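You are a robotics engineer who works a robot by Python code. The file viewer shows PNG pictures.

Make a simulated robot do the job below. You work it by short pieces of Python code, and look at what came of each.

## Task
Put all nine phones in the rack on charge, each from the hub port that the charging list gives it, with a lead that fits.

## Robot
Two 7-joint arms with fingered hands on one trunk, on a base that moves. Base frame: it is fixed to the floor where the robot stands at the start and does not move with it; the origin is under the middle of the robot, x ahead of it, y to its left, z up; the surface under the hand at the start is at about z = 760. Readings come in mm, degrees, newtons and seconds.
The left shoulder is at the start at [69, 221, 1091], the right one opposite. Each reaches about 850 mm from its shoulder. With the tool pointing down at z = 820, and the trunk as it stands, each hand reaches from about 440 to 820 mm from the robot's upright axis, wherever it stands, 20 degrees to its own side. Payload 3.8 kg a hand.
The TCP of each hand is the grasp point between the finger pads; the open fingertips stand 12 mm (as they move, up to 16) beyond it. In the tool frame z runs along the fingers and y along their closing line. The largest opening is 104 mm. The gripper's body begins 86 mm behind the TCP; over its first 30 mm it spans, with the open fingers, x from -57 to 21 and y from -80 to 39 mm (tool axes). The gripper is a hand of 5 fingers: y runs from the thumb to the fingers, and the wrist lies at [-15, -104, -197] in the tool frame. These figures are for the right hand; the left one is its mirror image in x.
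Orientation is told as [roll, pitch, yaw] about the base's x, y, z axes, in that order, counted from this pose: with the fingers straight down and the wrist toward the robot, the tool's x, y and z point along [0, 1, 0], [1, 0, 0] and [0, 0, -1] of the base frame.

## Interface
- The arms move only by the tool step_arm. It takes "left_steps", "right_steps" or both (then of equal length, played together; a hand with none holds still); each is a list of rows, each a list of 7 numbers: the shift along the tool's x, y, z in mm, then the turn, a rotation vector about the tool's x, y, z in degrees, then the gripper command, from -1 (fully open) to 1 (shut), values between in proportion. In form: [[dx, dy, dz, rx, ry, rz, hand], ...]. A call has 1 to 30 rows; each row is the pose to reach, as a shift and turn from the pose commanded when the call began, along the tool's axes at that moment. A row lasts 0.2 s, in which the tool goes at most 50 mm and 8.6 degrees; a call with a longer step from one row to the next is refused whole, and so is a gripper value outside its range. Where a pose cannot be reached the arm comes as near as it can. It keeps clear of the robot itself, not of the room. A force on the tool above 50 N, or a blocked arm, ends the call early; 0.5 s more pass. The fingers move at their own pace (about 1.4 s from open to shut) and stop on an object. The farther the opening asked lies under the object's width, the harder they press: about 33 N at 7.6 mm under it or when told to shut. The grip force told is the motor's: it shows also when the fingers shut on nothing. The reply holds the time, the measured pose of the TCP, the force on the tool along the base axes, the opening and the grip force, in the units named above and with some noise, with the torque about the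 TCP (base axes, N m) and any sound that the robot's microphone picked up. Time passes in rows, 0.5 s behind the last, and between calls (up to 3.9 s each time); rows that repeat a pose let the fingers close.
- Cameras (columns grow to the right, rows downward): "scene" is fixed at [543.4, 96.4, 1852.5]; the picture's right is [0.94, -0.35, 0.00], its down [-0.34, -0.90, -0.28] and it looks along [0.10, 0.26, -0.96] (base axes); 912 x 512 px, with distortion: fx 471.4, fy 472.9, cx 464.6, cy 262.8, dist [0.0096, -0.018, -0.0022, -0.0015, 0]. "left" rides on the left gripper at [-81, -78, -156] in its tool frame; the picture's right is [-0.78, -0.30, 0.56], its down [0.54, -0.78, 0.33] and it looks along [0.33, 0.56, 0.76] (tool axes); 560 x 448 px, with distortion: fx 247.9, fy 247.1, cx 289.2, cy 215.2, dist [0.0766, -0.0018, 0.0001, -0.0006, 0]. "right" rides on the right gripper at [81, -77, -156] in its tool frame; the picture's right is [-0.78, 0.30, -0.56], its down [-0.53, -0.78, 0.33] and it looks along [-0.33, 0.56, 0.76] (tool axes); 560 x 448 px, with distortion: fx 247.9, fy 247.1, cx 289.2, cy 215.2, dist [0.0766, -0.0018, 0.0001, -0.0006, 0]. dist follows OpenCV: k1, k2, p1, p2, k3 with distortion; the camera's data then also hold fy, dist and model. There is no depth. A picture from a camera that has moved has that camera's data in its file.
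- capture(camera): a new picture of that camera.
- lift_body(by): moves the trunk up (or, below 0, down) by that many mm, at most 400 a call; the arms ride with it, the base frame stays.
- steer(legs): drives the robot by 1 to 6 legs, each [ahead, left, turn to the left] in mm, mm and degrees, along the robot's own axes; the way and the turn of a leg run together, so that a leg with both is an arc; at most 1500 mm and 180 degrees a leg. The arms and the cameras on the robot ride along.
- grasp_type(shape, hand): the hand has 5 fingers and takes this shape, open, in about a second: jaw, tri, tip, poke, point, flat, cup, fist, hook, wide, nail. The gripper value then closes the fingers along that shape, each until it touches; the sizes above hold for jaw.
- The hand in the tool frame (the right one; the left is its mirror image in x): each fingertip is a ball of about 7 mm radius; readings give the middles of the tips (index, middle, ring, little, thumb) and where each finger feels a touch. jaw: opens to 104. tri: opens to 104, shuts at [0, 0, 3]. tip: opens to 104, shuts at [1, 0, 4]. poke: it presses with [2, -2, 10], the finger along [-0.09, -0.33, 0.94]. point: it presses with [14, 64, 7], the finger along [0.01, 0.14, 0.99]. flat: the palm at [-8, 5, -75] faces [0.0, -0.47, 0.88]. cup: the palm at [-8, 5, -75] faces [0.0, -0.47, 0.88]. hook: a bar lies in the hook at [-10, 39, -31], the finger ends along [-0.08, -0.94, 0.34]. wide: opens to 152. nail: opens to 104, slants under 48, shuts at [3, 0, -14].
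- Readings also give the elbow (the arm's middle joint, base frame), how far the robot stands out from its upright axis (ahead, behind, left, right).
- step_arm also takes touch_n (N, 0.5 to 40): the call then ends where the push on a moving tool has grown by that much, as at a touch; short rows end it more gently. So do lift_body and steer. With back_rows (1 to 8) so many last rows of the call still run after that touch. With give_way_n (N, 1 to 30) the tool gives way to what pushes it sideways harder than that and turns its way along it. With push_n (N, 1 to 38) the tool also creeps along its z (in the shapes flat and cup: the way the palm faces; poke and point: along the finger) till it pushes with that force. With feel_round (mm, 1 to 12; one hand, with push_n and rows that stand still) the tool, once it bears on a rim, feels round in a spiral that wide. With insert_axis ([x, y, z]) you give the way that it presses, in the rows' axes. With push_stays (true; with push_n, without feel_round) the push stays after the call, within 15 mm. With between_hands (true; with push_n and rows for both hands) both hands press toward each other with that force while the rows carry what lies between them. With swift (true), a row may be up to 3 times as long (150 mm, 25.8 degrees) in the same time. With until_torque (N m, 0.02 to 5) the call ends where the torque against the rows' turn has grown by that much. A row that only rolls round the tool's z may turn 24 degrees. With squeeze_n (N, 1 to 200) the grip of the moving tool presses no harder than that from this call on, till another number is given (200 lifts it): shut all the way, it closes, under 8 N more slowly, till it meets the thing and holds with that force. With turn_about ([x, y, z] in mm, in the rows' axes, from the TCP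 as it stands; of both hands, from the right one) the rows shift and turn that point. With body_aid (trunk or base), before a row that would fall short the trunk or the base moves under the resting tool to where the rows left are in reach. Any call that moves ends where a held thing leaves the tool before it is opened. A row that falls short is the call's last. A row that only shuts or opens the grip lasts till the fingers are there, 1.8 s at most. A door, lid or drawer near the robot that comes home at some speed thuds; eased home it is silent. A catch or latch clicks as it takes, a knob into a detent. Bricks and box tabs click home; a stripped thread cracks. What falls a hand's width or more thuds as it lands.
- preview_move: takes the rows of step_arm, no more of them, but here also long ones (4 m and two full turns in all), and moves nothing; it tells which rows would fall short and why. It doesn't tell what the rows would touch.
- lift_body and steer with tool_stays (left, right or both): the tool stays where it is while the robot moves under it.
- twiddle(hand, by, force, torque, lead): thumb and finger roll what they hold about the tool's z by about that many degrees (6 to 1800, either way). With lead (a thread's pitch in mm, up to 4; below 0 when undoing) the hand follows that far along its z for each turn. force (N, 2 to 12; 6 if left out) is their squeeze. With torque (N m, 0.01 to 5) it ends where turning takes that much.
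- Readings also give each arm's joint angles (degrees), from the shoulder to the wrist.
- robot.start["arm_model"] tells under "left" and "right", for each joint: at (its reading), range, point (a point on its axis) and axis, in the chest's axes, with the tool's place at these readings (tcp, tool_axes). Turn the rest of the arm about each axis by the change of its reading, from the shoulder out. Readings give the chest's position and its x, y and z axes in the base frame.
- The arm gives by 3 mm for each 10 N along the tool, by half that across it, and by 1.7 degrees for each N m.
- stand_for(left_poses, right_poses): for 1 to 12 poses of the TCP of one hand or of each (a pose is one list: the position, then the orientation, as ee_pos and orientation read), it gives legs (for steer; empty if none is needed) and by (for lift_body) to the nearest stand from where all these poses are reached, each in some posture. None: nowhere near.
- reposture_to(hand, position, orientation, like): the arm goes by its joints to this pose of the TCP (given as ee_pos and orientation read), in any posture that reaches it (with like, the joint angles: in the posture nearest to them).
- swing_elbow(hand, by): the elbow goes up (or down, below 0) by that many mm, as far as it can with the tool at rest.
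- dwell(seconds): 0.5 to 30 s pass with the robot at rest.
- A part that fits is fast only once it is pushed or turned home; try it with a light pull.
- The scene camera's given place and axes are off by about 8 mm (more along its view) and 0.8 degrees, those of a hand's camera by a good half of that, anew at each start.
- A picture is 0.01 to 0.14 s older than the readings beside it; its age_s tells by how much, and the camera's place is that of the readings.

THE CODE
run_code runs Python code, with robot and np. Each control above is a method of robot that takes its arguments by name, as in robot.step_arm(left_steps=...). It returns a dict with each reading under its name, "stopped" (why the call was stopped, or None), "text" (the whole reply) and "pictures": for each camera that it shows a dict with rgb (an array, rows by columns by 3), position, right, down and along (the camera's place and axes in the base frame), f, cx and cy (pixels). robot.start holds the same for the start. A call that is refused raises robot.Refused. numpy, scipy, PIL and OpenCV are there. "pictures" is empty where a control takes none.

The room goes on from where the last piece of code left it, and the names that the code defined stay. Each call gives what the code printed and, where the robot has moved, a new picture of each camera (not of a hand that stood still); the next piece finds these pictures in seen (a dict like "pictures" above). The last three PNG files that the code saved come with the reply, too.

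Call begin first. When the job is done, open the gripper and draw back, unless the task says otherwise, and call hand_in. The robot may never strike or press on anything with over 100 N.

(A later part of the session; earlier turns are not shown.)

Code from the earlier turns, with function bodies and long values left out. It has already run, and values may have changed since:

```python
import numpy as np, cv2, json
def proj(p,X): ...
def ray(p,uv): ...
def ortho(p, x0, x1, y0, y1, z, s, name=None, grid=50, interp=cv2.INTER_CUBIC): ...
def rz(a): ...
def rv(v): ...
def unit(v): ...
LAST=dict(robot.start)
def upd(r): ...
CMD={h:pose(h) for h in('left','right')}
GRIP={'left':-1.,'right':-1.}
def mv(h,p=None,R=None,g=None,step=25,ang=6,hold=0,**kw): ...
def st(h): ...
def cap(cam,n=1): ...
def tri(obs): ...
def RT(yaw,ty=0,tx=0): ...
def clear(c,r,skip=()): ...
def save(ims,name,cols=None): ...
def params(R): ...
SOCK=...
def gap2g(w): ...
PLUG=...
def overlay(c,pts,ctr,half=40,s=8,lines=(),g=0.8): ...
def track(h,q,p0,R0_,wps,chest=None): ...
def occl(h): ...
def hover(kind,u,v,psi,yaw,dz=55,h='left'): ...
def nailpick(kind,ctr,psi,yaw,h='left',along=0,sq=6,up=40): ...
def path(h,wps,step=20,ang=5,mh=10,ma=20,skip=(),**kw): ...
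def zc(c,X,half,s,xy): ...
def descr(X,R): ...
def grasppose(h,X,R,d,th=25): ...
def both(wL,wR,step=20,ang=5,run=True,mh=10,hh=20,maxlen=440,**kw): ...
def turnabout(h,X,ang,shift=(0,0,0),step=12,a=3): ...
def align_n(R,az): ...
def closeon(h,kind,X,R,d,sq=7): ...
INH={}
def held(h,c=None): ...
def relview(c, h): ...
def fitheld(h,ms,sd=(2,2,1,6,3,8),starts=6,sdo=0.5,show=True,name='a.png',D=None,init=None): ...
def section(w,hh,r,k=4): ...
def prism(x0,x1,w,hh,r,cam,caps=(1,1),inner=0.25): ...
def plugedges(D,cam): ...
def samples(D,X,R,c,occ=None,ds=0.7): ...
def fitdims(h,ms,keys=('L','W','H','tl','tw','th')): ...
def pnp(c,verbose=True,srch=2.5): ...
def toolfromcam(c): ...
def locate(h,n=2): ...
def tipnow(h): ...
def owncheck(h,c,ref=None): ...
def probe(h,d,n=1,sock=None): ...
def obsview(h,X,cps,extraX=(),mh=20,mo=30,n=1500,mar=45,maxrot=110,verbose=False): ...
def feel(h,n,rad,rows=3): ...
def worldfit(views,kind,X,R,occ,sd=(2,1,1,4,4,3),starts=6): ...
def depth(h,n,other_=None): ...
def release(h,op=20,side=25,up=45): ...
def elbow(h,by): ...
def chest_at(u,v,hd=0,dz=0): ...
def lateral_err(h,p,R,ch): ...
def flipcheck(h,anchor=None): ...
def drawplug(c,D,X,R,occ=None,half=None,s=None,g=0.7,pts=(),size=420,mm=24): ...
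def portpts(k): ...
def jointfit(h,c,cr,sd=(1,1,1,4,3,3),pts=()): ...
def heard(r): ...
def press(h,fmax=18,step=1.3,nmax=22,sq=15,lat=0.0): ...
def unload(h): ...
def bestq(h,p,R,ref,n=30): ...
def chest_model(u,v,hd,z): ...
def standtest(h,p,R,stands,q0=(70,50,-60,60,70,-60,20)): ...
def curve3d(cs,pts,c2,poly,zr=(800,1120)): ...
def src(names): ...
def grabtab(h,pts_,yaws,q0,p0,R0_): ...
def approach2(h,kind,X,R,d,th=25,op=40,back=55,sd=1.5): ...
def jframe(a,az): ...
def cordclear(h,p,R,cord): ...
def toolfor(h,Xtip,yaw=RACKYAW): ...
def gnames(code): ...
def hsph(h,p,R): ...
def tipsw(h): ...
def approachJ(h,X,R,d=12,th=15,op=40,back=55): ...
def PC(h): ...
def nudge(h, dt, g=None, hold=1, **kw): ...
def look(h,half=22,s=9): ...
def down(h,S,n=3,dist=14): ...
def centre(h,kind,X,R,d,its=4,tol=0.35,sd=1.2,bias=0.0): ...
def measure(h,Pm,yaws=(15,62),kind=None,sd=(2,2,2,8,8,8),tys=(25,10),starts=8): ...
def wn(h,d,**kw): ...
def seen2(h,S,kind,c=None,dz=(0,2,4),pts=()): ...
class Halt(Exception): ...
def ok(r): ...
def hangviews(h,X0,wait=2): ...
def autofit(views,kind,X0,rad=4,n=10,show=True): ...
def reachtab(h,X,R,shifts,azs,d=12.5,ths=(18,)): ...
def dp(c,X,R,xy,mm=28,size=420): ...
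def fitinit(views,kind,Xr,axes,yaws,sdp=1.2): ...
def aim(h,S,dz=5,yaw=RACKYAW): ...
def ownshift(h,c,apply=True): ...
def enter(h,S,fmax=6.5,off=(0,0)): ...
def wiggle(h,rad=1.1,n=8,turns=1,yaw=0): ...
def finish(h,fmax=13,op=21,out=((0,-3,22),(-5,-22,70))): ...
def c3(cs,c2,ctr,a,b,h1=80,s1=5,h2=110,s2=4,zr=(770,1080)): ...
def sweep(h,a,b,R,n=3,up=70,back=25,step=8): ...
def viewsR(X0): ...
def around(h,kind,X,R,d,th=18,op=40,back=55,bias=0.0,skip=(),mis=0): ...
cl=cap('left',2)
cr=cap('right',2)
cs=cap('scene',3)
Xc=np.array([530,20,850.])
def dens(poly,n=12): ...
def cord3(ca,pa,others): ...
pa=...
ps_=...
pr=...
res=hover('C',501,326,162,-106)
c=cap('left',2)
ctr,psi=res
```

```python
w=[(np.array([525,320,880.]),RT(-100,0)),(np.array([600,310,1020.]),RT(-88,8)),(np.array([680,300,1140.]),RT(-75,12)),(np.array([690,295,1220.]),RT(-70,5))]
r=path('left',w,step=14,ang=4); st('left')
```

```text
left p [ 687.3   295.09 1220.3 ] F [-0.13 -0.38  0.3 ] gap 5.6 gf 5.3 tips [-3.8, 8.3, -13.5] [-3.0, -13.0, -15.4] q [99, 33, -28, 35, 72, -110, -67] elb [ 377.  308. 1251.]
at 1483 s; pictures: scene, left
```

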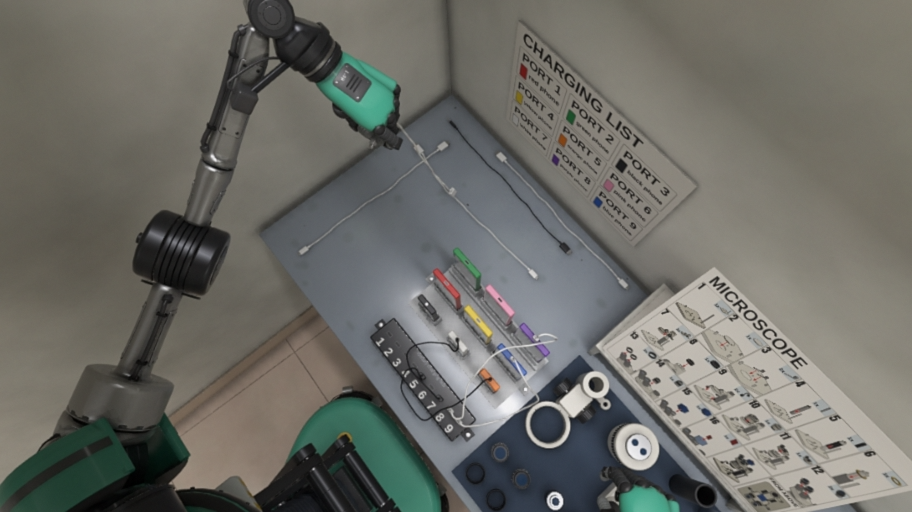

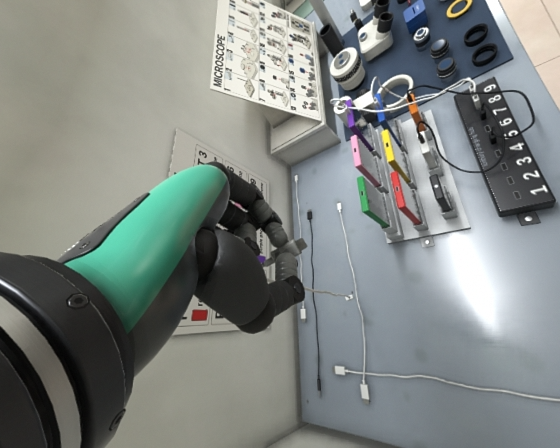

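```python
w=[(np.array([600,280,1310.]),RT(-58,-8,-10)),(np.array([520,220,1345.]),RT(-45,-20,-15)),(np.array([480,140,1350.]),RT(-35,-28,-15))]
ok(path('left',w,step=12,ang=4)); st('left')
mv('right',g=gap2g(36))
ok(path('right',[(np.array([540,-150,1110.]),RT(30,15,-5)),(np.array([490,-10,1080.]),RT(20,20))],step=22,ang=6)); st('right')
upd(robot.dwell(seconds=4))
```

```text
left p [ 480.54  140.96 1350.2 ] F [-0.51 -0.24 -0.4 ] gap 5.6 gf 6.1 tips [-4.2, 9.1, -13.6] [-3.0, -12.2, -14.5] q [87, 65, -28, 106, 113, -87, 30] elb [ 267.  421. 1217.]
right p [ 489.48  -10.3  1078.2 ] F [-0.73  0.05 -0.6 ] gap 35.7 gf 0.0 tips [0.3, 25.3, 4.5] [0.3, -25.2, 2.7] q [74, 34, -60, 125, 59, -82, 69] elb [ 366. -419. 1130.]
at 1502 s; pictures: scene, right, left
```

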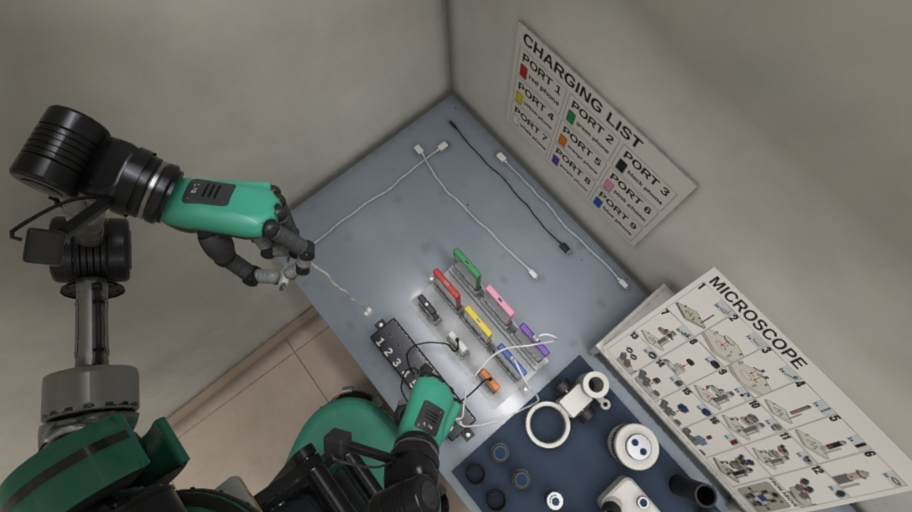

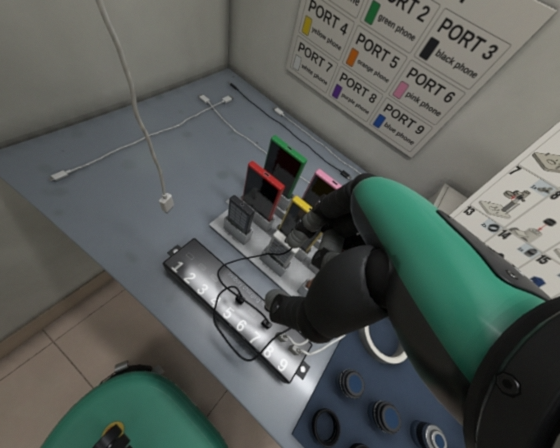

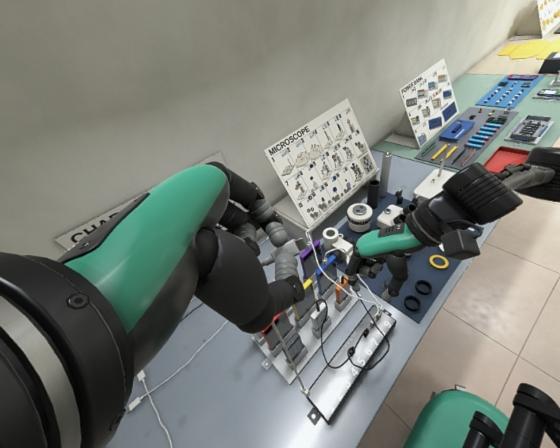

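```python
X0,e=tri([(seen_(c_) if False else c_,px) for c_,px in ((cap('right'),(166,202)),(cap('scene'),(368,311)))]); print(X0,e)
vs=hangviews('right',X0,wait=3)
XA,RA=autofit(list(vs),'A',X0); st('right')
```

```text
[506.17 173.09 941.95] [0.6, 0.4]
[(290, 'yaw -76.0'), (290, 'yaw -76.1'), (290, 'yaw -76.4')] 0.71
front [506.4 171.  930.4] axis [ 0.01  0.02 -1.  ] yaw -75.8
right p [505.89 102.57 988.1 ] F [-0.37  0.45 -0.5 ] gap 35.7 gf 0.1 tips [0.3, 25.3, 4.5] [0.3, -25.2, 2.7] q [62, 15, -69, 110, 37, -76, 81] elb [ 376. -331. 1061.]
at 1510 s; pictures: scene, right, a.png
```

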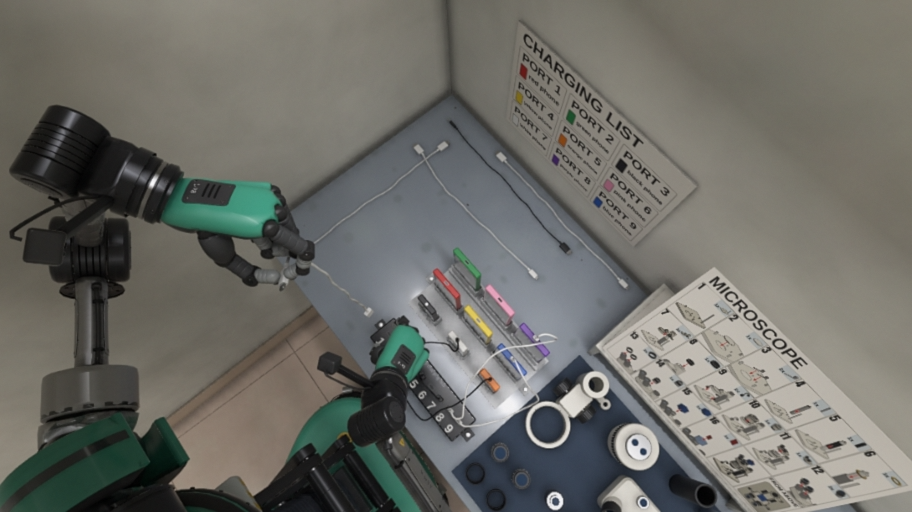

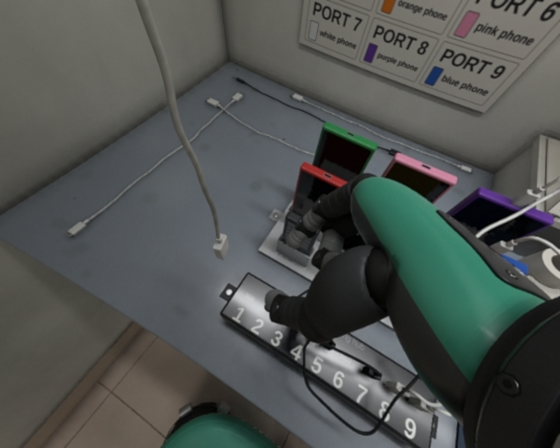

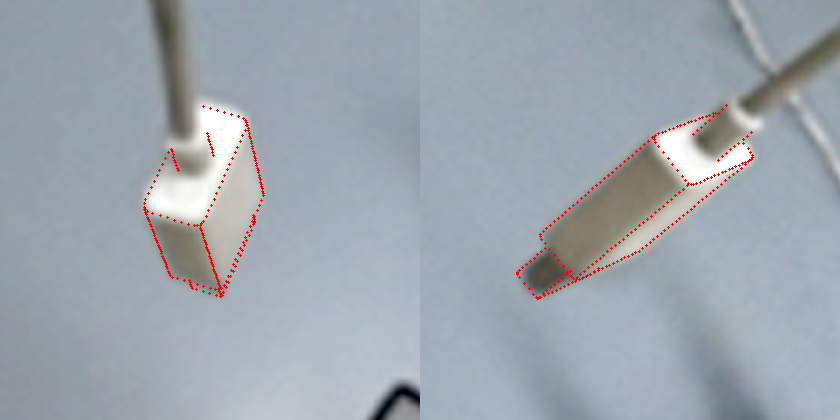

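```python
ok(turnabout('left',XA,-45,shift=(0,0,0))); st('left')
X0=XA+[0,0,12]
ok(path('right',[(X0+[10,-70,45],RT(20,25))],step=20,ang=6)); upd(robot.dwell(seconds=6)); a=cap('right',2)
ok(path('right',[(X0+[50,-60,35],RT(55,15,-10))],step=20,ang=6)); b=cap('right',2)
XA,RA=autofit([a,b],'A',X0,rad=6); st('right')
```

```text
left p [ 467.44  167.85 1351.5 ] F [ 0.31 -0.32  0.3 ] gap 5.3 gf 6.3 tips [-3.9, 9.0, -14.1] [-3.0, -12.2, -14.5] q [91, 46, -27, 78, 131, -114, -2] elb [ 339.  362. 1224.]
[(263, 'yaw -74.9'), (263, 'yaw -75.1'), (263, 'yaw -75.5')] 0.65
front [504.3 168.5 935.4] axis [ 0.01  0.03 -1.  ] yaw -74.5
right p [556.37 112.75 976.9 ] F [ 0.46  0.69 -0.4 ] gap 35.7 gf 0.1 tips [0.3, 25.3, 4.5] [0.3, -25.2, 2.7] q [70, 16, -72, 92, 65, -52, 22] elb [ 388. -332. 1091.]
at 1522 s; pictures: scene, right, left, a.png
```

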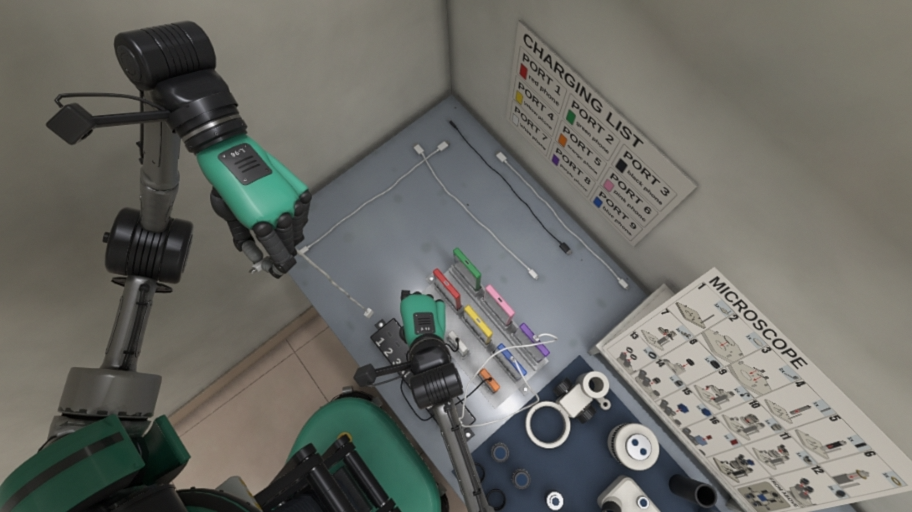

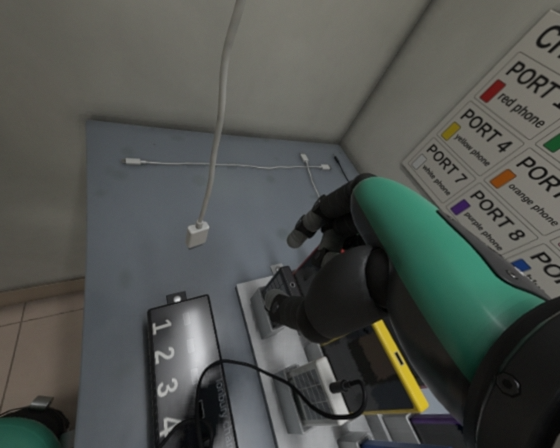

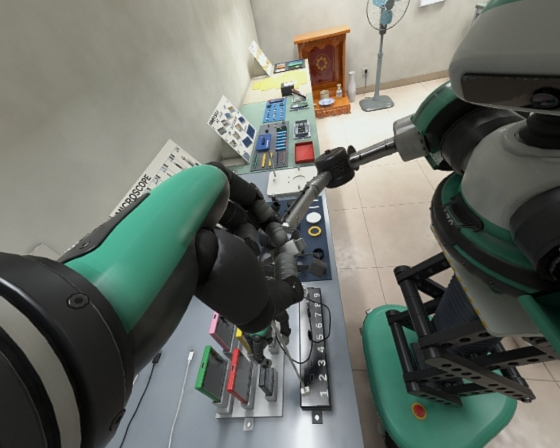

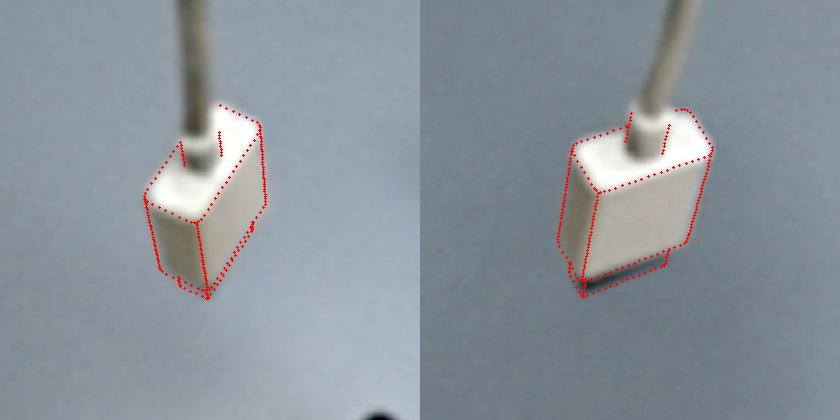

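```python
RA=align_n(RA,100)
for mis in (0,-10,-20,-28):
    Rh=rv(RA[:,0]*-mis)@RA; pg,Rg=grasppose('right',XA,Rh,16,19); pre=pg-Rh[:,1]*55+[0,0,8]
    q,m,ba,em,_=track('right',LAST['right_joint angles'],*CMD['right'],[(pre,Rg),(pg,Rg)])
    print(mis,pre.round(),pg.round(),params(Rg).round(),np.round(q),round(m),ba,round(em,1),clear(*hsph('right',pre,Rg)),clear(*hsph('right',pg,Rg)))
```

```text
0 [558. 183. 964.] [505. 169. 955.] [106.  18.  -2.] [ 87. -17. -91.  36. 126. -75. -54.] 2 (162.4, 'row3', 11) 27.3 (75.4, 'row1', 5) (102.5, 'row1', 17)
-10 [560. 174. 963.] [505. 168. 955.] [96. 18. -2.] [ 88.  -9. -93.  51. 125. -64. -41.] 2 (160.7, 'row3', 11) 9.0 (74.8, 'row2', 17) (100.0, 'row1', 17)
-20 [560. 164. 963.] [505. 168. 955.] [86. 18. -2.] [ 72.  -6. -70.  62.  91. -69. -23.] 9 (162.0, 'pblue', 10) 0.2 (72.7, 'row2', 18) (98.9, 'row1', 17)
-28 [559. 156. 963.] [505. 168. 955.] [78. 19. -2.] [ 73.  -1. -74.  69.  89. -62. -11.] 17 (161.2, 'pblue', 10) 0.3 (71.3, 'row2', 18) (98.6, 'row1', 18)
at 1522 s; pictures: none, as the robot has not moved
```

```python
ims=around('right','A',XA,RA,16,th=19,mis=-21)
```

```text
grasp [505.16 168.22 954.55] [85.12 18.46 -2.01]
in [ 0.03  0.5  -0.58 -2.6  -0.01 -0.07] 0.71
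off [0.57 3.21 1.62] score 0.7
off [-0.24 -0.37  1.08] score 0.54
right p [506.46 170.03 956.7 ] F [-0.26 -0.12  0.1 ] gap 30.9 gf 0.1 tips [-0.2, 21.4, 3.2] [0.0, -22.3, 3.1] q [84, -3, -87, 63, 110, -57, -23] elb [ 407. -236. 1153.]
at 1530 s; pictures: scene, right, a.png
```

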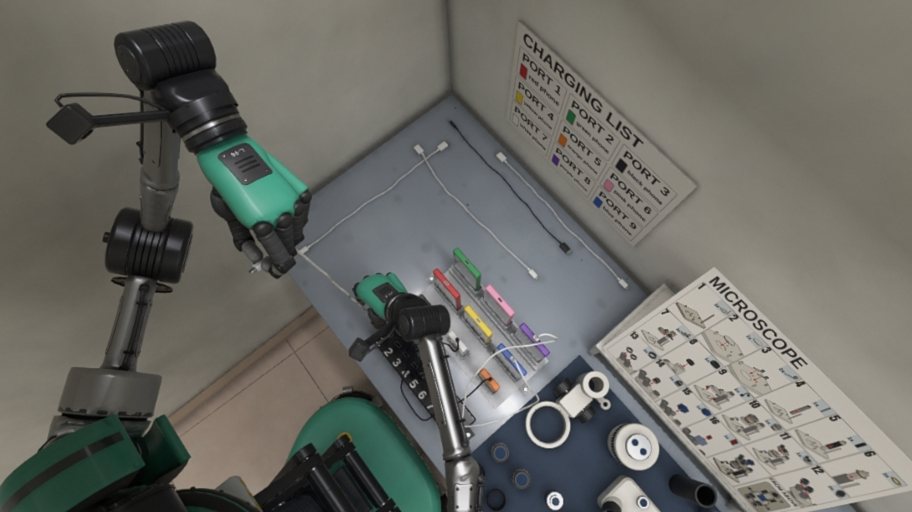

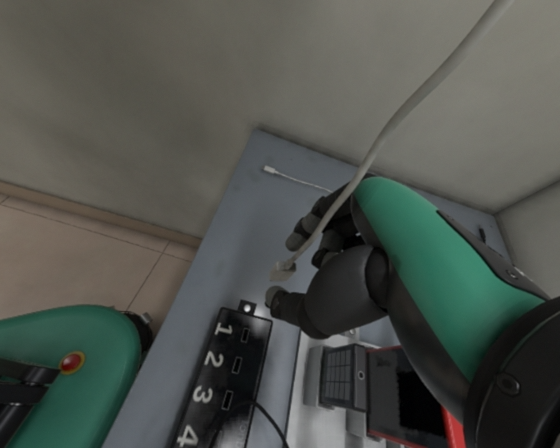

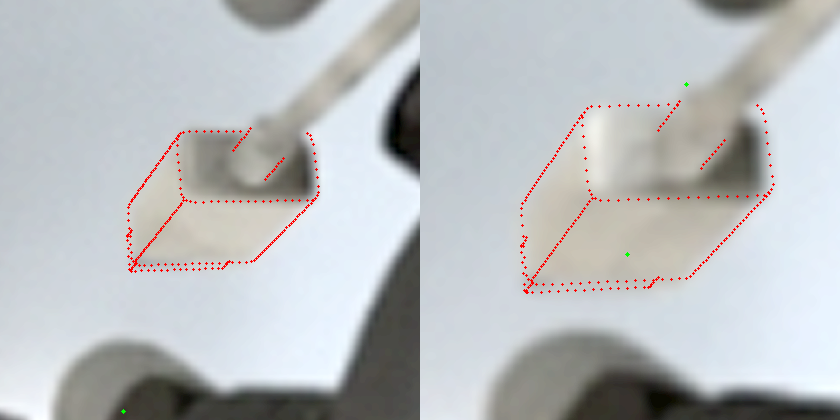

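```python
r=nudge('right',[0,0,0],g=1,hold=6,squeeze_n=7); save([look('right')],'a.png'); st('right'); st('left'); print(INH['right'])
```

```text
1.9 6.9 [1.1, 8.7, 4.2] [-0.3, -8.1, 2.2] [[0.2, 4.2, 4.1], None, None, None, [1.5, -3.5, 4.2]] shift [0.   1.06 0.48]
right p [506.42 169.93 956.6 ] F [-0.16 -0.15  0.2 ] gap 1.9 gf 6.9 tips [1.1, 8.7, 4.2] [-0.3, -8.1, 2.2] q [84, -3, -87, 63, 110, -57, -23] elb [ 407. -236. 1153.]
left p [ 467.04  167.04 1351.5 ] F [0.17 0.47 0.2 ] gap 5.4 gf 6.2 tips [-3.9, 9.0, -14.1] [-3.0, -12.2, -14.5] q [92, 47, -29, 77, 132, -113, -3] elb [ 340.  366. 1221.]
(array([-4.42, -1.74, 18.92]), array([[-0.32,  0.86,  0.4 ],
       [-0.01, -0.42,  0.91],
       [ 0.95,  0.29,  0.14]]), 'A')
at 1533 s; pictures: scene, right, a.png
```

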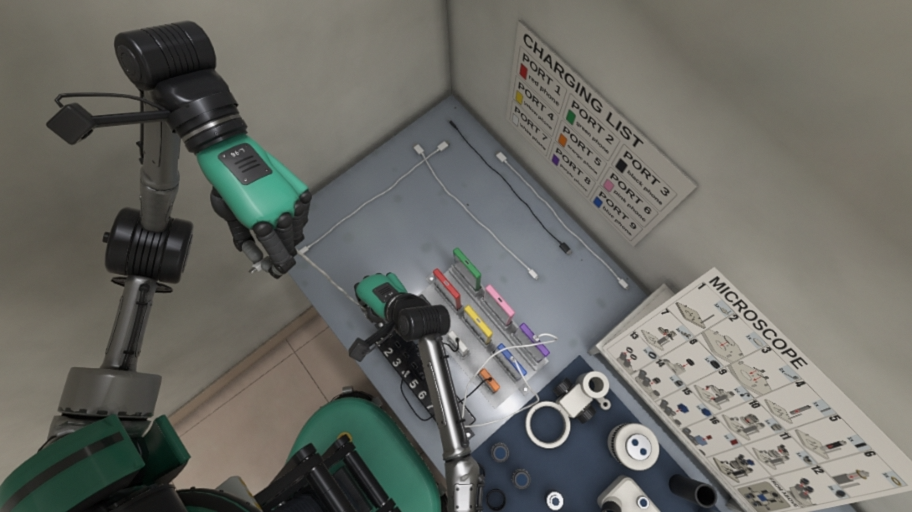

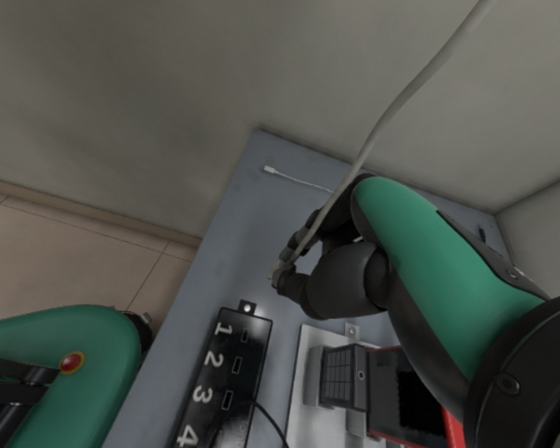

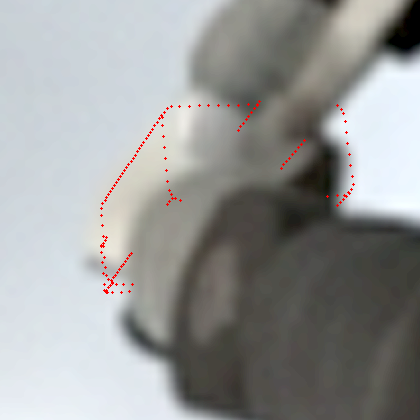

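```python
def alignin(h,d):
    X,R,k=INH[h]; a=unit(R[:,0]*[1,0,1]); n=np.array([0,1.,0]); n=n if n@R[:,2]>0 else -n
    R2=np.array([a,np.cross(n,a),n]).T; t=(np.array(LAST[h+'_fingertips'][0])+np.array(LAST[h+'_fingertips'][4]))/2
    INH[h]=(t+a*d,R2,k)
alignin('right',16); print(INH['right'])
wL=[(np.array([490,200,1320.]),RT(-65,-12,-12)),(np.array([570,320,1210.]),RT(-58,15,-10)),(np.array([640,360,1060.]),RT(-60,40))]
wR=[(np.array([495,115,1000.]),RT(62,15)),(np.array([520,70,1045.]),RT(50,5)),(np.array([550,70,1170.]),RT(45,-25))]
r=both(wL,wR,step=16,maxlen=405); st('left'); st('right')
```

```text
(array([-4.78,  0.3 , 18.34]), array([[-0.32,  0.95,  0.  ],
       [-0.  , -0.  ,  1.  ],
       [ 0.95,  0.32,  0.  ]]), 'A')
left p [ 637.7   360.96 1061.2 ] F [ 0.41 -1.53 -0.7 ] gap 5.5 gf 5.8 tips [-4.1, 8.0, -14.1] [-3.0, -12.2, -14.5] q [43, 88, -35, 105, 93, -41, -59] elb [ 161.  458. 1202.]
right p [ 551.15   71.18 1171.  ] F [0.21 0.88 0.2 ] gap 1.9 gf 6.9 tips [1.1, 8.7, 4.2] [-0.3, -8.1, 2.2] q [129, 6, -97, 94, 81, -71, 40] elb [ 366. -278. 1369.]
at 1539 s; pictures: scene, right, left
```

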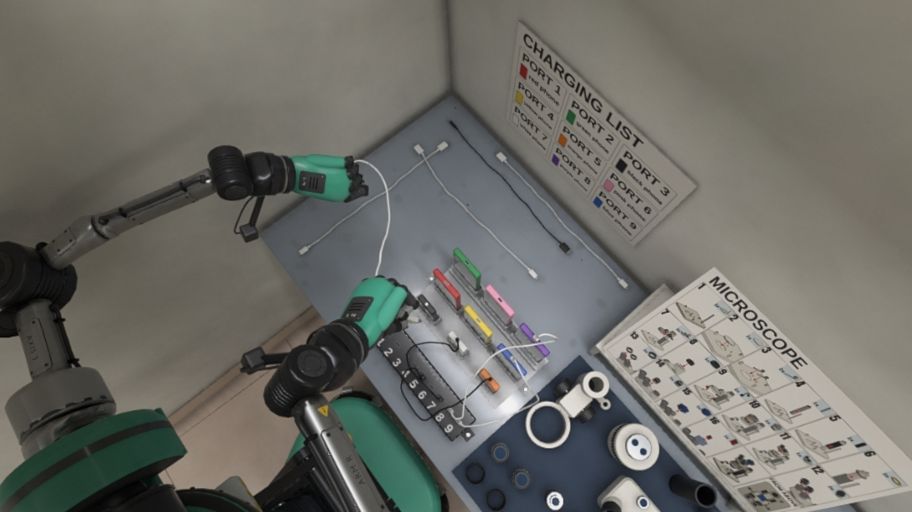

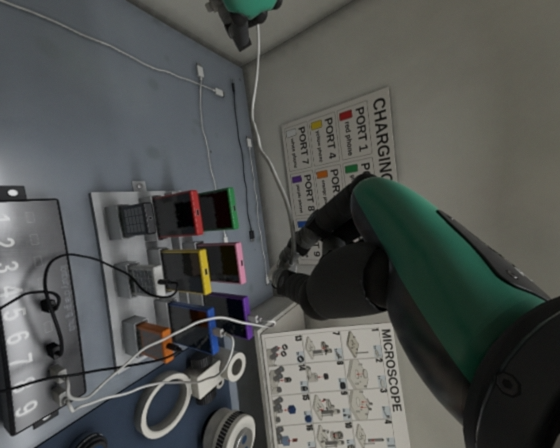

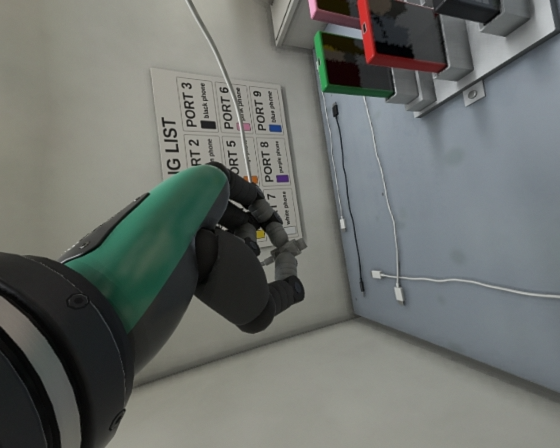

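```python
elbow('left',-90); elbow('right',-70)
wL=[(np.array([625,310,965.]),RT(-72,55)),(np.array([568,232,935.]),RT(-82,65))]
wR=[(np.array([570,130,1250.]),RT(62,-50)),(np.array([578,185,1300.]),RT(70,-62))]
r=both(wL,wR,step=14,maxlen=385); st('left'); st('right')
def letgo():
    mv('left',g=gap2g(38),hold=4); p,R=CMD['left']
    ok(path('left',[(p+[-45,0,22],R),(p+[-55,50,45],RT(-55,25)),(np.array([540,350,990.]),RT(-20,-5))],step=12,ang=5)); st('left'); st('right')
    upd(robot.grasp_type(shape='tip',hand='left')); GRIP['left']=-1; mv('left',g=gap2g(36),hold=3)
    upd(robot.dwell(seconds=4))
if r is not None and not r['stopped']: letgo()
```

```text
None
left p [ 637.91  361.84 1061.7 ] F [-0.3   0.96  0.2 ] gap 5.5 gf 6.4 tips [-4.1, 8.0, -14.1] [-3.0, -12.2, -14.5] q [17, 69, 4, 104, 78, -59, -61] elb [ 176.  438. 1112.]
 None
right p [ 549.8    70.07 1170.5 ] F [-0.39  0.99 -0.2 ] gap 1.9 gf 7.5 tips [1.1, 8.7, 4.2] [-0.3, -8.1, 2.2] q [112, 6, -82, 94, 66, -85, 36] elb [ 399. -282. 1301.]
left p [568.21 232.15 933.3 ] F [-0.13 -0.38 -0.1 ] gap 5.5 gf 6.0 tips [-4.1, 8.0, -14.1] [-3.0, -12.2, -14.5] q [-23, 48, 14, 124, 78, -28, -106] elb [  64.  387. 1024.]
right p [ 579.77  187.01 1298.4 ] F [-0.26 -0.12 -0.2 ] gap 2.3 gf 7.1 tips [1.1, 8.7, 4.2] [1.4, -8.3, 3.5] q [129, -14, -87, 72, 59, -71, 4] elb [ 349. -178. 1360.]
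left p [540.07 351.41 988.9 ] F [ 0.11 -0.89 -0.7 ] gap 37.4 gf 0.1 tips [-0.4, 25.9, -13.4] [-0.9, -26.8, -15.4] q [-4, 67, 22, 108, 82, -72, -9] elb [ 136.  436. 1101.]
right p [ 579.73  186.6  1298.5 ] F [0.48 0.15 0.9 ] gap 2.3 gf 7.1 tips [2.4, 7.7, 4.3] [1.5, -10.0, 2.8] q [129, -14, -87, 72, 59, -71, 4] elb [ 349. -179. 1366.]
at 1561 s; pictures: scene, right, left
```

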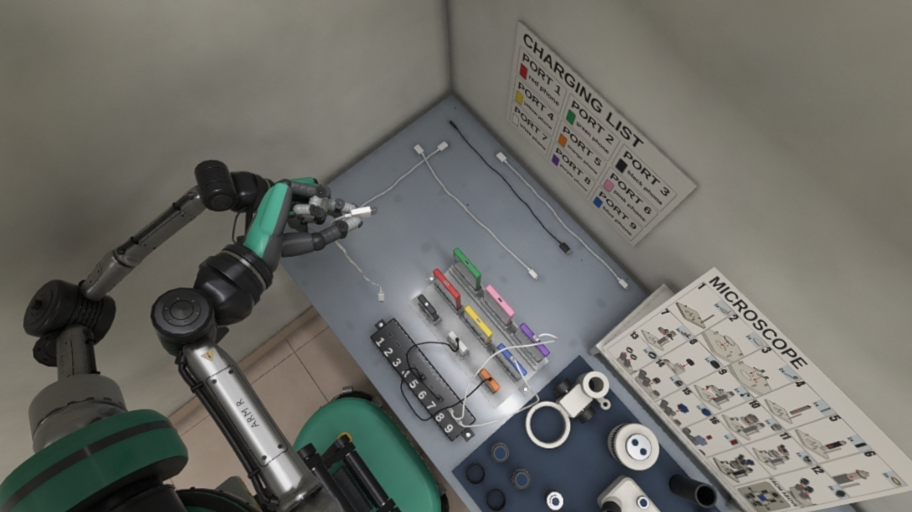

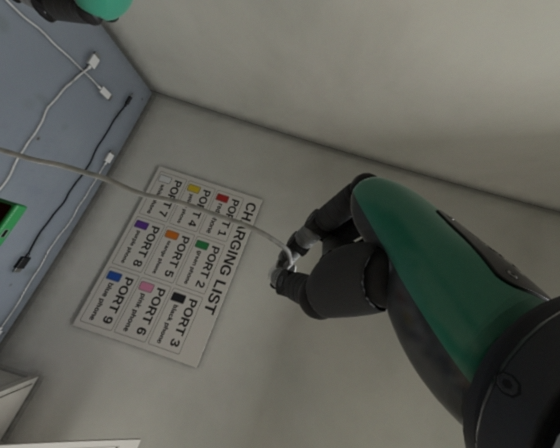

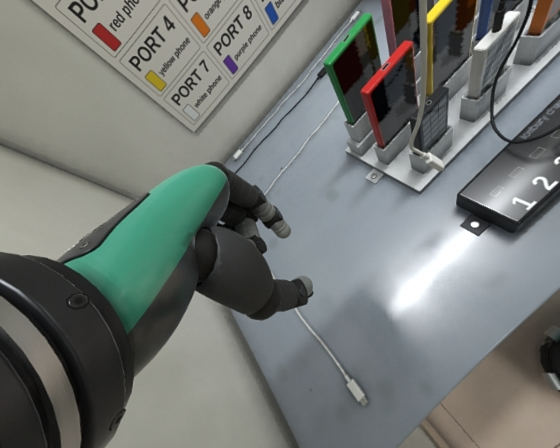

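```python
X0,e=tri([(cap('left'),(435,161)),(cap('scene'),(381,296))]); print(X0,e)
vs=hangviews('left',X0,wait=3)
save([overlay(v,[X0],X0,30,7,g=0.8) for v in vs],'b.png')
XC,RC=autofit(list(vs),'C',X0); st('left')
```

```text
[542.86 192.48 902.39] [0.6, 0.3]
[(414, ' yaw 48.4'), (395, 'yaw -71.0'), (391, 'yaw -71.5')] 1.25
front [539.5 189.4 894.8] axis [-0.47 -0.28 -0.84] yaw 48.5
left p [545.36 262.95 946.7 ] F [0.03 0.09 0.3 ] gap 36.0 gf 0.0 tips [0.1, 25.3, 4.0] [-1.4, -26.6, 3.2] q [3, 56, 10, 107, 83, -71, 7] elb [ 152.  410. 1045.]
at 1567 s; pictures: scene, left, b.png, a.png
```

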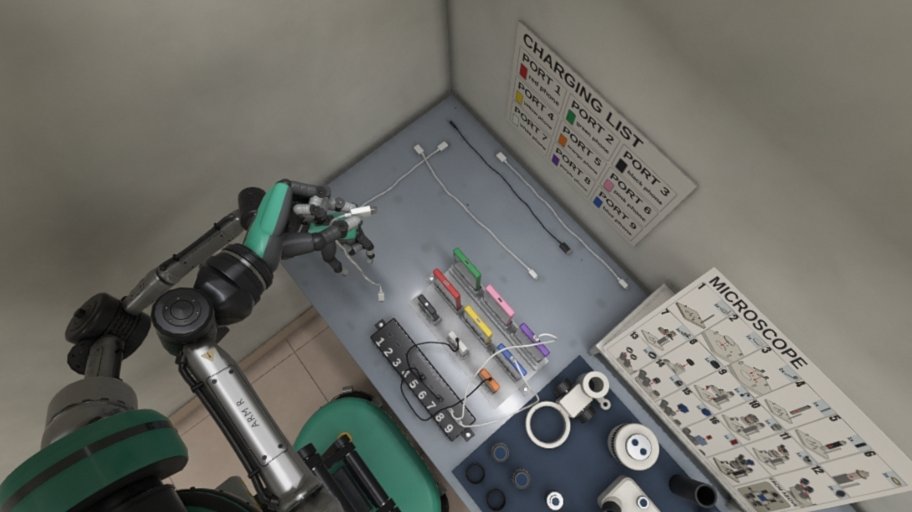

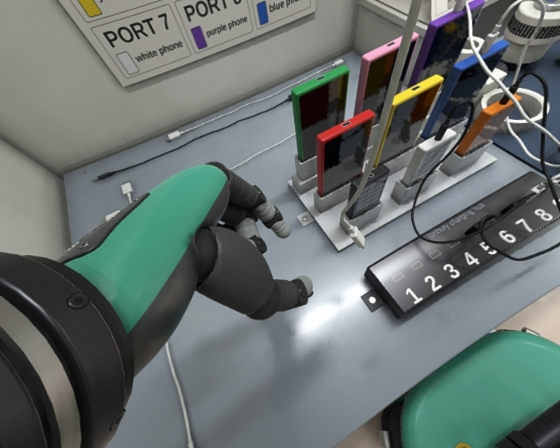

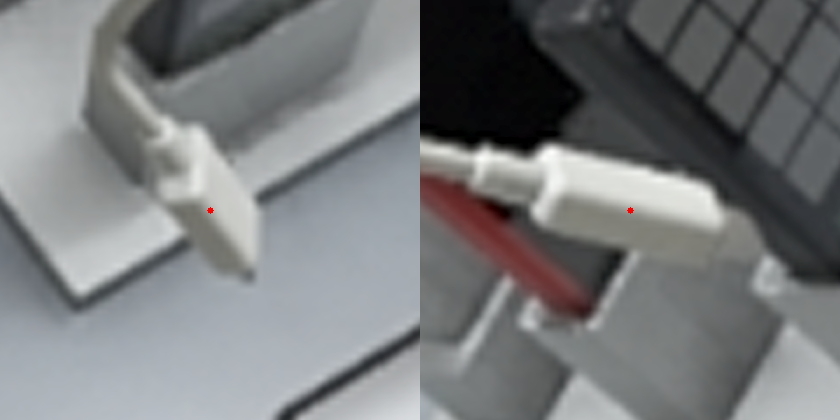

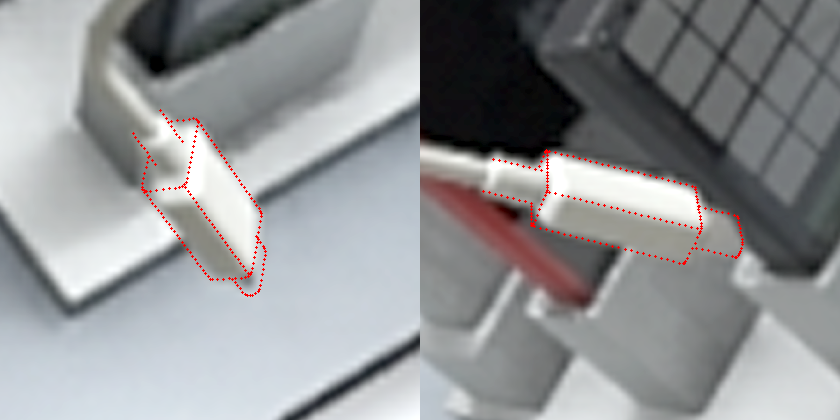

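```python
p,R=CMD['right']; Xh=np.array([548,200,0.])
for ang in (-30,-45,-60,-75,30,45):
    n=max(1,abs(ang)//15); wps=[(Xh+rz(ang*i/n)@(p-Xh),rz(ang*i/n)@R) for i in range(1,n+1)]
    q,m,ba,em,_=track('right',LAST['right_joint angles'],p,R,wps); print(ang,np.round(q),round(m),round(em,1),wps[-1][0].round())
for ang in (0,-15,-30,-45,-60,-75):
    Rr=rz(ang)@align_n(RC,48); X=Xh+rz(ang)@(XC-Xh); pg,Rg=grasppose('left',X,Rr,13,20); pre=pg+Rr[:,1]*55+[0,0,8]
    q,m,ba,em,_=track('left',LAST['left_joint angles'],*CMD['left'],[(pre,Rg),(pg,Rg)]); print(ang,params(Rg).round(),np.round(q),round(m),round(em,1),ba[0],clear(*hsph('left',pre,Rg)),clear(*hsph('left',pg,Rg)))
```

```text
-30 [137. -21. -95.  59.  67. -89.  22.] 2 61.5 [ 568.  173. 1299.]
-45 [137. -21. -93.  57.  67. -99.  30.] 2 95.8 [ 560.  168. 1299.]
-60 [ 136.  -21.  -92.   56.   67. -107.   36.] 2 116.9 [ 552.  166. 1299.]
-75 [ 137.  -21.  -94.   58.   71. -112.   42.] 2 137.1 [ 543.  166. 1299.]
30 [119.  -1. -82.  81.  67. -48. -22.] 13 0.1 [ 582.  204. 1299.]
45 [114.   1. -77.  78.  84. -41. -49.] 13 0.2 [ 580.  212. 1299.]
0 [54. -9. 32.] [ 29.  50. -22. 110.  54. -99.  85.] 16 0.0 69.1 (115.8, 'row1', 0) (59.5, 'row1', 0)
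-15 [39. -9. 32.] [ 32.  50. -24. 107.  57. -97.  69.] 18 0.0 69.6 (113.0, 'row1', 0) (57.4, 'row1', 0)
-30 [24. -9. 32.] [ 35.  50. -26. 104.  60. -97.  53.] 18 0.1 71.6 (108.2, 'row1', 0) (53.9, 'row1', 1)
-45 [ 9. -9. 32.] [ 38.  49. -29. 100.  63. -97.  38.] 18 0.1 74.1 (100.9, 'row1', 1) (49.2, 'row1', 1)
-60 [-6. -9. 32.] [ 41.  48. -31.  97.  65. -98.  23.] 16 0.2 75.1 (85.4, 'row2', 3) (42.9, 'row1', 2)
-75 [-21.  -9.  32.] [ 44.  47. -34.  95.  67. -99.   9.] 15 0.1 76.2 (65.6, 'row2', 3) (35.8, 'row1', 2)
at 1567 s; pictures: none, as the robot has not moved
```

```python
RC=align_n(RC,48); pg,Rg=grasppose('left',XC,RC,13,20); pre=pg+RC[:,1]*55+[0,0,8]
ok(path('left',[(pre+[0,15,20],RT(20,-15,18)),(pre,Rg)],step=15,ang=6)); v3=cap('left',2)
views=list(vs)+[v3]
XC,RC=fitinit(views,'C',XC-RC[:,0]*PLUG['C']['L'],[RC[:,0]],[30,45,60,75,90]); print(descr(XC,RC)); st('left')
```

```text
[(516, 'front [538.8 189.7 895.3] axis [-0.45 -0.29 -0.85] yaw 50.1'), (516, 'front [538.8 189.7 895.3] axis [-0.45 -0.28 -0.85] yaw 50.7'), (509, 'front [539.6 189.1 894.5] axis [-0.5  -0.27 -0.82] yaw 49.1')]
front [538.8 189.7 895.3] axis [-0.45 -0.29 -0.85] yaw 50.1
left p [508.21 233.66 925.  ] F [ 0.49 -0.71  0.5 ] gap 36.0 gf 0.2 tips [0.1, 25.3, 4.0] [-1.4, -26.6, 3.2] q [17, 58, -9, 117, 59, -98, 83] elb [ 189.  409. 1054.]
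at 1570 s; pictures: scene, left, a.png
```

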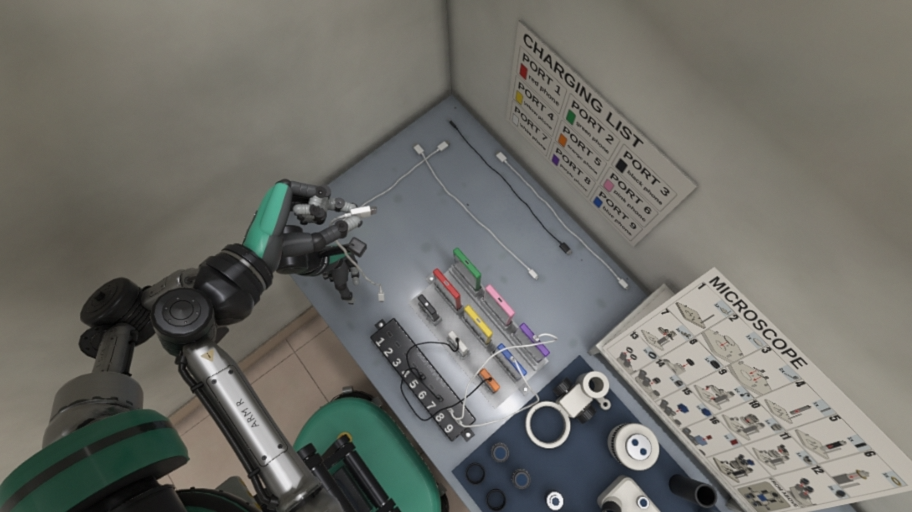

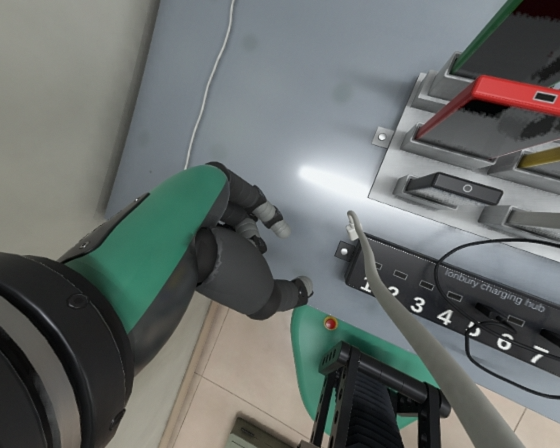

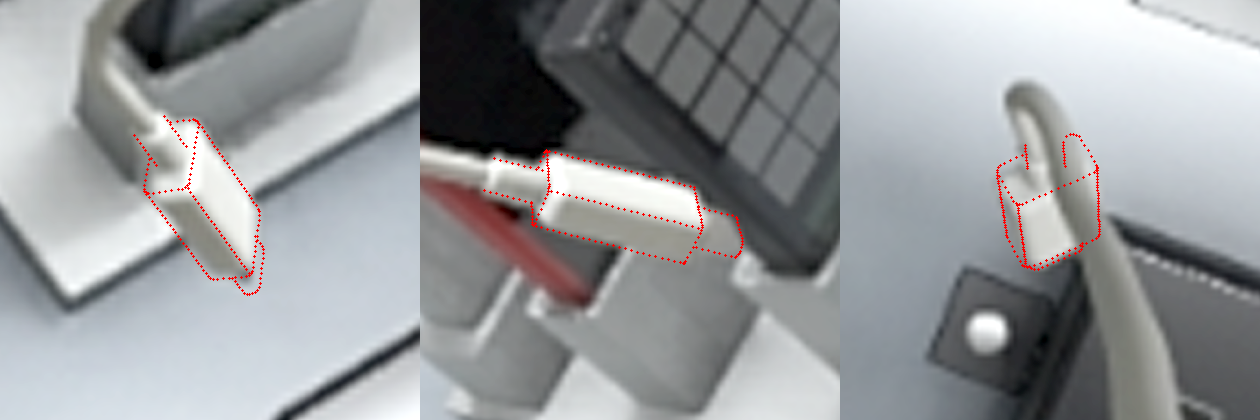

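```python
cs=cap('scene',2); cr=cap('right')
# cord line from the left views
for px in ((352,212),(372,268),(400,315),(440,365),(480,430)):
    d=ray(v3,px)[0]; ts=np.arange(20,260,1.); Xs=v3['position']+ts[:,None]*d
    u=proj(cs,Xs); pb=dens([(381,288),(365,277),(352,263),(343,250),(335,240),(322,225)]); e=np.linalg.norm(u[:,None]-pb[None],axis=2).min(1); i=e.argmin(); print(px,Xs[i].round(),e[i].round(1))
for mis in (0,-15,-25):
    Rh=rv(RC[:,0]*-mis)@align_n(RC,48); pg,Rg=grasppose('left',XC,Rh,13,20); c_,r_=hsph('left',pg,Rg)
    m=c_[:,2]>945; d=np.hypot(c_[:,0]-552,c_[:,1]-203)-r_; i=np.where(m)[0][d[m].argmin()]
    print(mis,params(Rg).round(),'cam',(pg+Rg@[-81,-78,-156]).round(),'nearest',i,c_[i].round(),r_[i],d[i].round())
```

```text
(352, 212) [557. 201. 920.] 1.8
(372, 268) [ 543.  197. 1030.] 0.4
(400, 315) [ 542.  195. 1060.] 0.2
(440, 365) [ 541.  193. 1074.] 0.1
(480, 430) [ 541.  192. 1083.] 0.4
0 [56. -9. 31.] cam [ 597.  178. 1093.] nearest 9 [ 539.  207. 1004.] 22.0 -9.0
-15 [ 43. -17.  34.] cam [ 581.  190. 1098.] nearest 8 [538. 214. 980.] 20.0 -3.0
-25 [ 35. -22.  34.] cam [ 571.  201. 1099.] nearest 25 [ 572.  201. 1099.] 28.0 -8.0
at 1570 s; pictures: none, as the robot has not moved
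```

```python
RC=align_n(RC,48); keep=INH['left']
for th in (20,24,28,32):
    pg,Rg=grasppose('left',XC,RC,13,th); c_,r_=hsph('left',pg,Rg)
    m=c_[:,2]>950; cu=np.interp(c_[:,2],[920,960,1030],[557,549,542]); cv=np.interp(c_[:,2],[920,960,1030],[201,200,196]); d=np.hypot(c_[:,0]-cu,c_[:,1]-cv)-r_; i=np.where(m)[0][d[m].argmin()]
    INH['left']=(Rg.T@(XC-pg),Rg.T@RC,'C'); p,R=toolfor('left',SOCK['pink']+[0,0,-6.4]); 
    cc,rr=hsph('left',p,R); 
    print(th,params(Rg).round(),'nearest',i,c_[i].round(),r_[i],d[i].round(),'| final',clear(cc,rr),[(k,round(cc[k,2]-rr[k]-952,1)) for k in np.argsort(cc[:,2]-rr)[:5]])
INH['left']=keep; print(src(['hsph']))
```

```text
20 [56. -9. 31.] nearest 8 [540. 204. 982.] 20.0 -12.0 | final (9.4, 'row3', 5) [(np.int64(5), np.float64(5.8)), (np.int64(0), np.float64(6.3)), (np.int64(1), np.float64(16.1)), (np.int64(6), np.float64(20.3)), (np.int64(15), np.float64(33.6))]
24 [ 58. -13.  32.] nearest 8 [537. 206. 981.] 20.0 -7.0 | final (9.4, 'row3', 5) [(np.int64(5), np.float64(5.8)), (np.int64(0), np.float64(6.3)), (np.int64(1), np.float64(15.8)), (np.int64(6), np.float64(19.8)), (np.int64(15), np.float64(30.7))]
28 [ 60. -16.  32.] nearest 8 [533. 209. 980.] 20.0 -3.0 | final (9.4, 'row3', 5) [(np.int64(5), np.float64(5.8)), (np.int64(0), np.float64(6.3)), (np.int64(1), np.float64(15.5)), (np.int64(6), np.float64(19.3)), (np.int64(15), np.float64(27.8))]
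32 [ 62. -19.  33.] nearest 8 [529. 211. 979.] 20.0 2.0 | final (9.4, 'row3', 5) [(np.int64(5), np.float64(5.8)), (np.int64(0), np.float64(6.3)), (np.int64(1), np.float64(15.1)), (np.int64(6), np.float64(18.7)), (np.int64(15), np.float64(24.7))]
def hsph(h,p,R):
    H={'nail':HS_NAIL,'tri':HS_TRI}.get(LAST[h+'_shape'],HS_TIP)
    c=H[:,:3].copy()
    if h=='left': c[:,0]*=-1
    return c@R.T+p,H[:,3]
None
at 1570 s; pictures: none, as the robot has not moved
```

```python
ims=around('left','C',XC,RC,13,th=26)
```

```text
grasp [545.19 195.52 908.83] [ 58.88 -14.29  32.02]
in [-0.02 -0.62  0.2  -0.34  0.1  -2.46] 0.99
off [ 1.19 -0.81 -0.46] score 0.95
off [-0.07  0.44  0.48] score 0.91
left p [545.9  197.12 909.3 ] F [ 0.46 -0.48 -0.3 ] gap 22.8 gf 0.0 tips [0.1, 19.0, 4.6] [0.4, -19.6, 2.7] q [22, 50, -16, 114, 52, -95, 88] elb [ 211.  383. 1030.]
at 1576 s; pictures: scene, left, a.png
```

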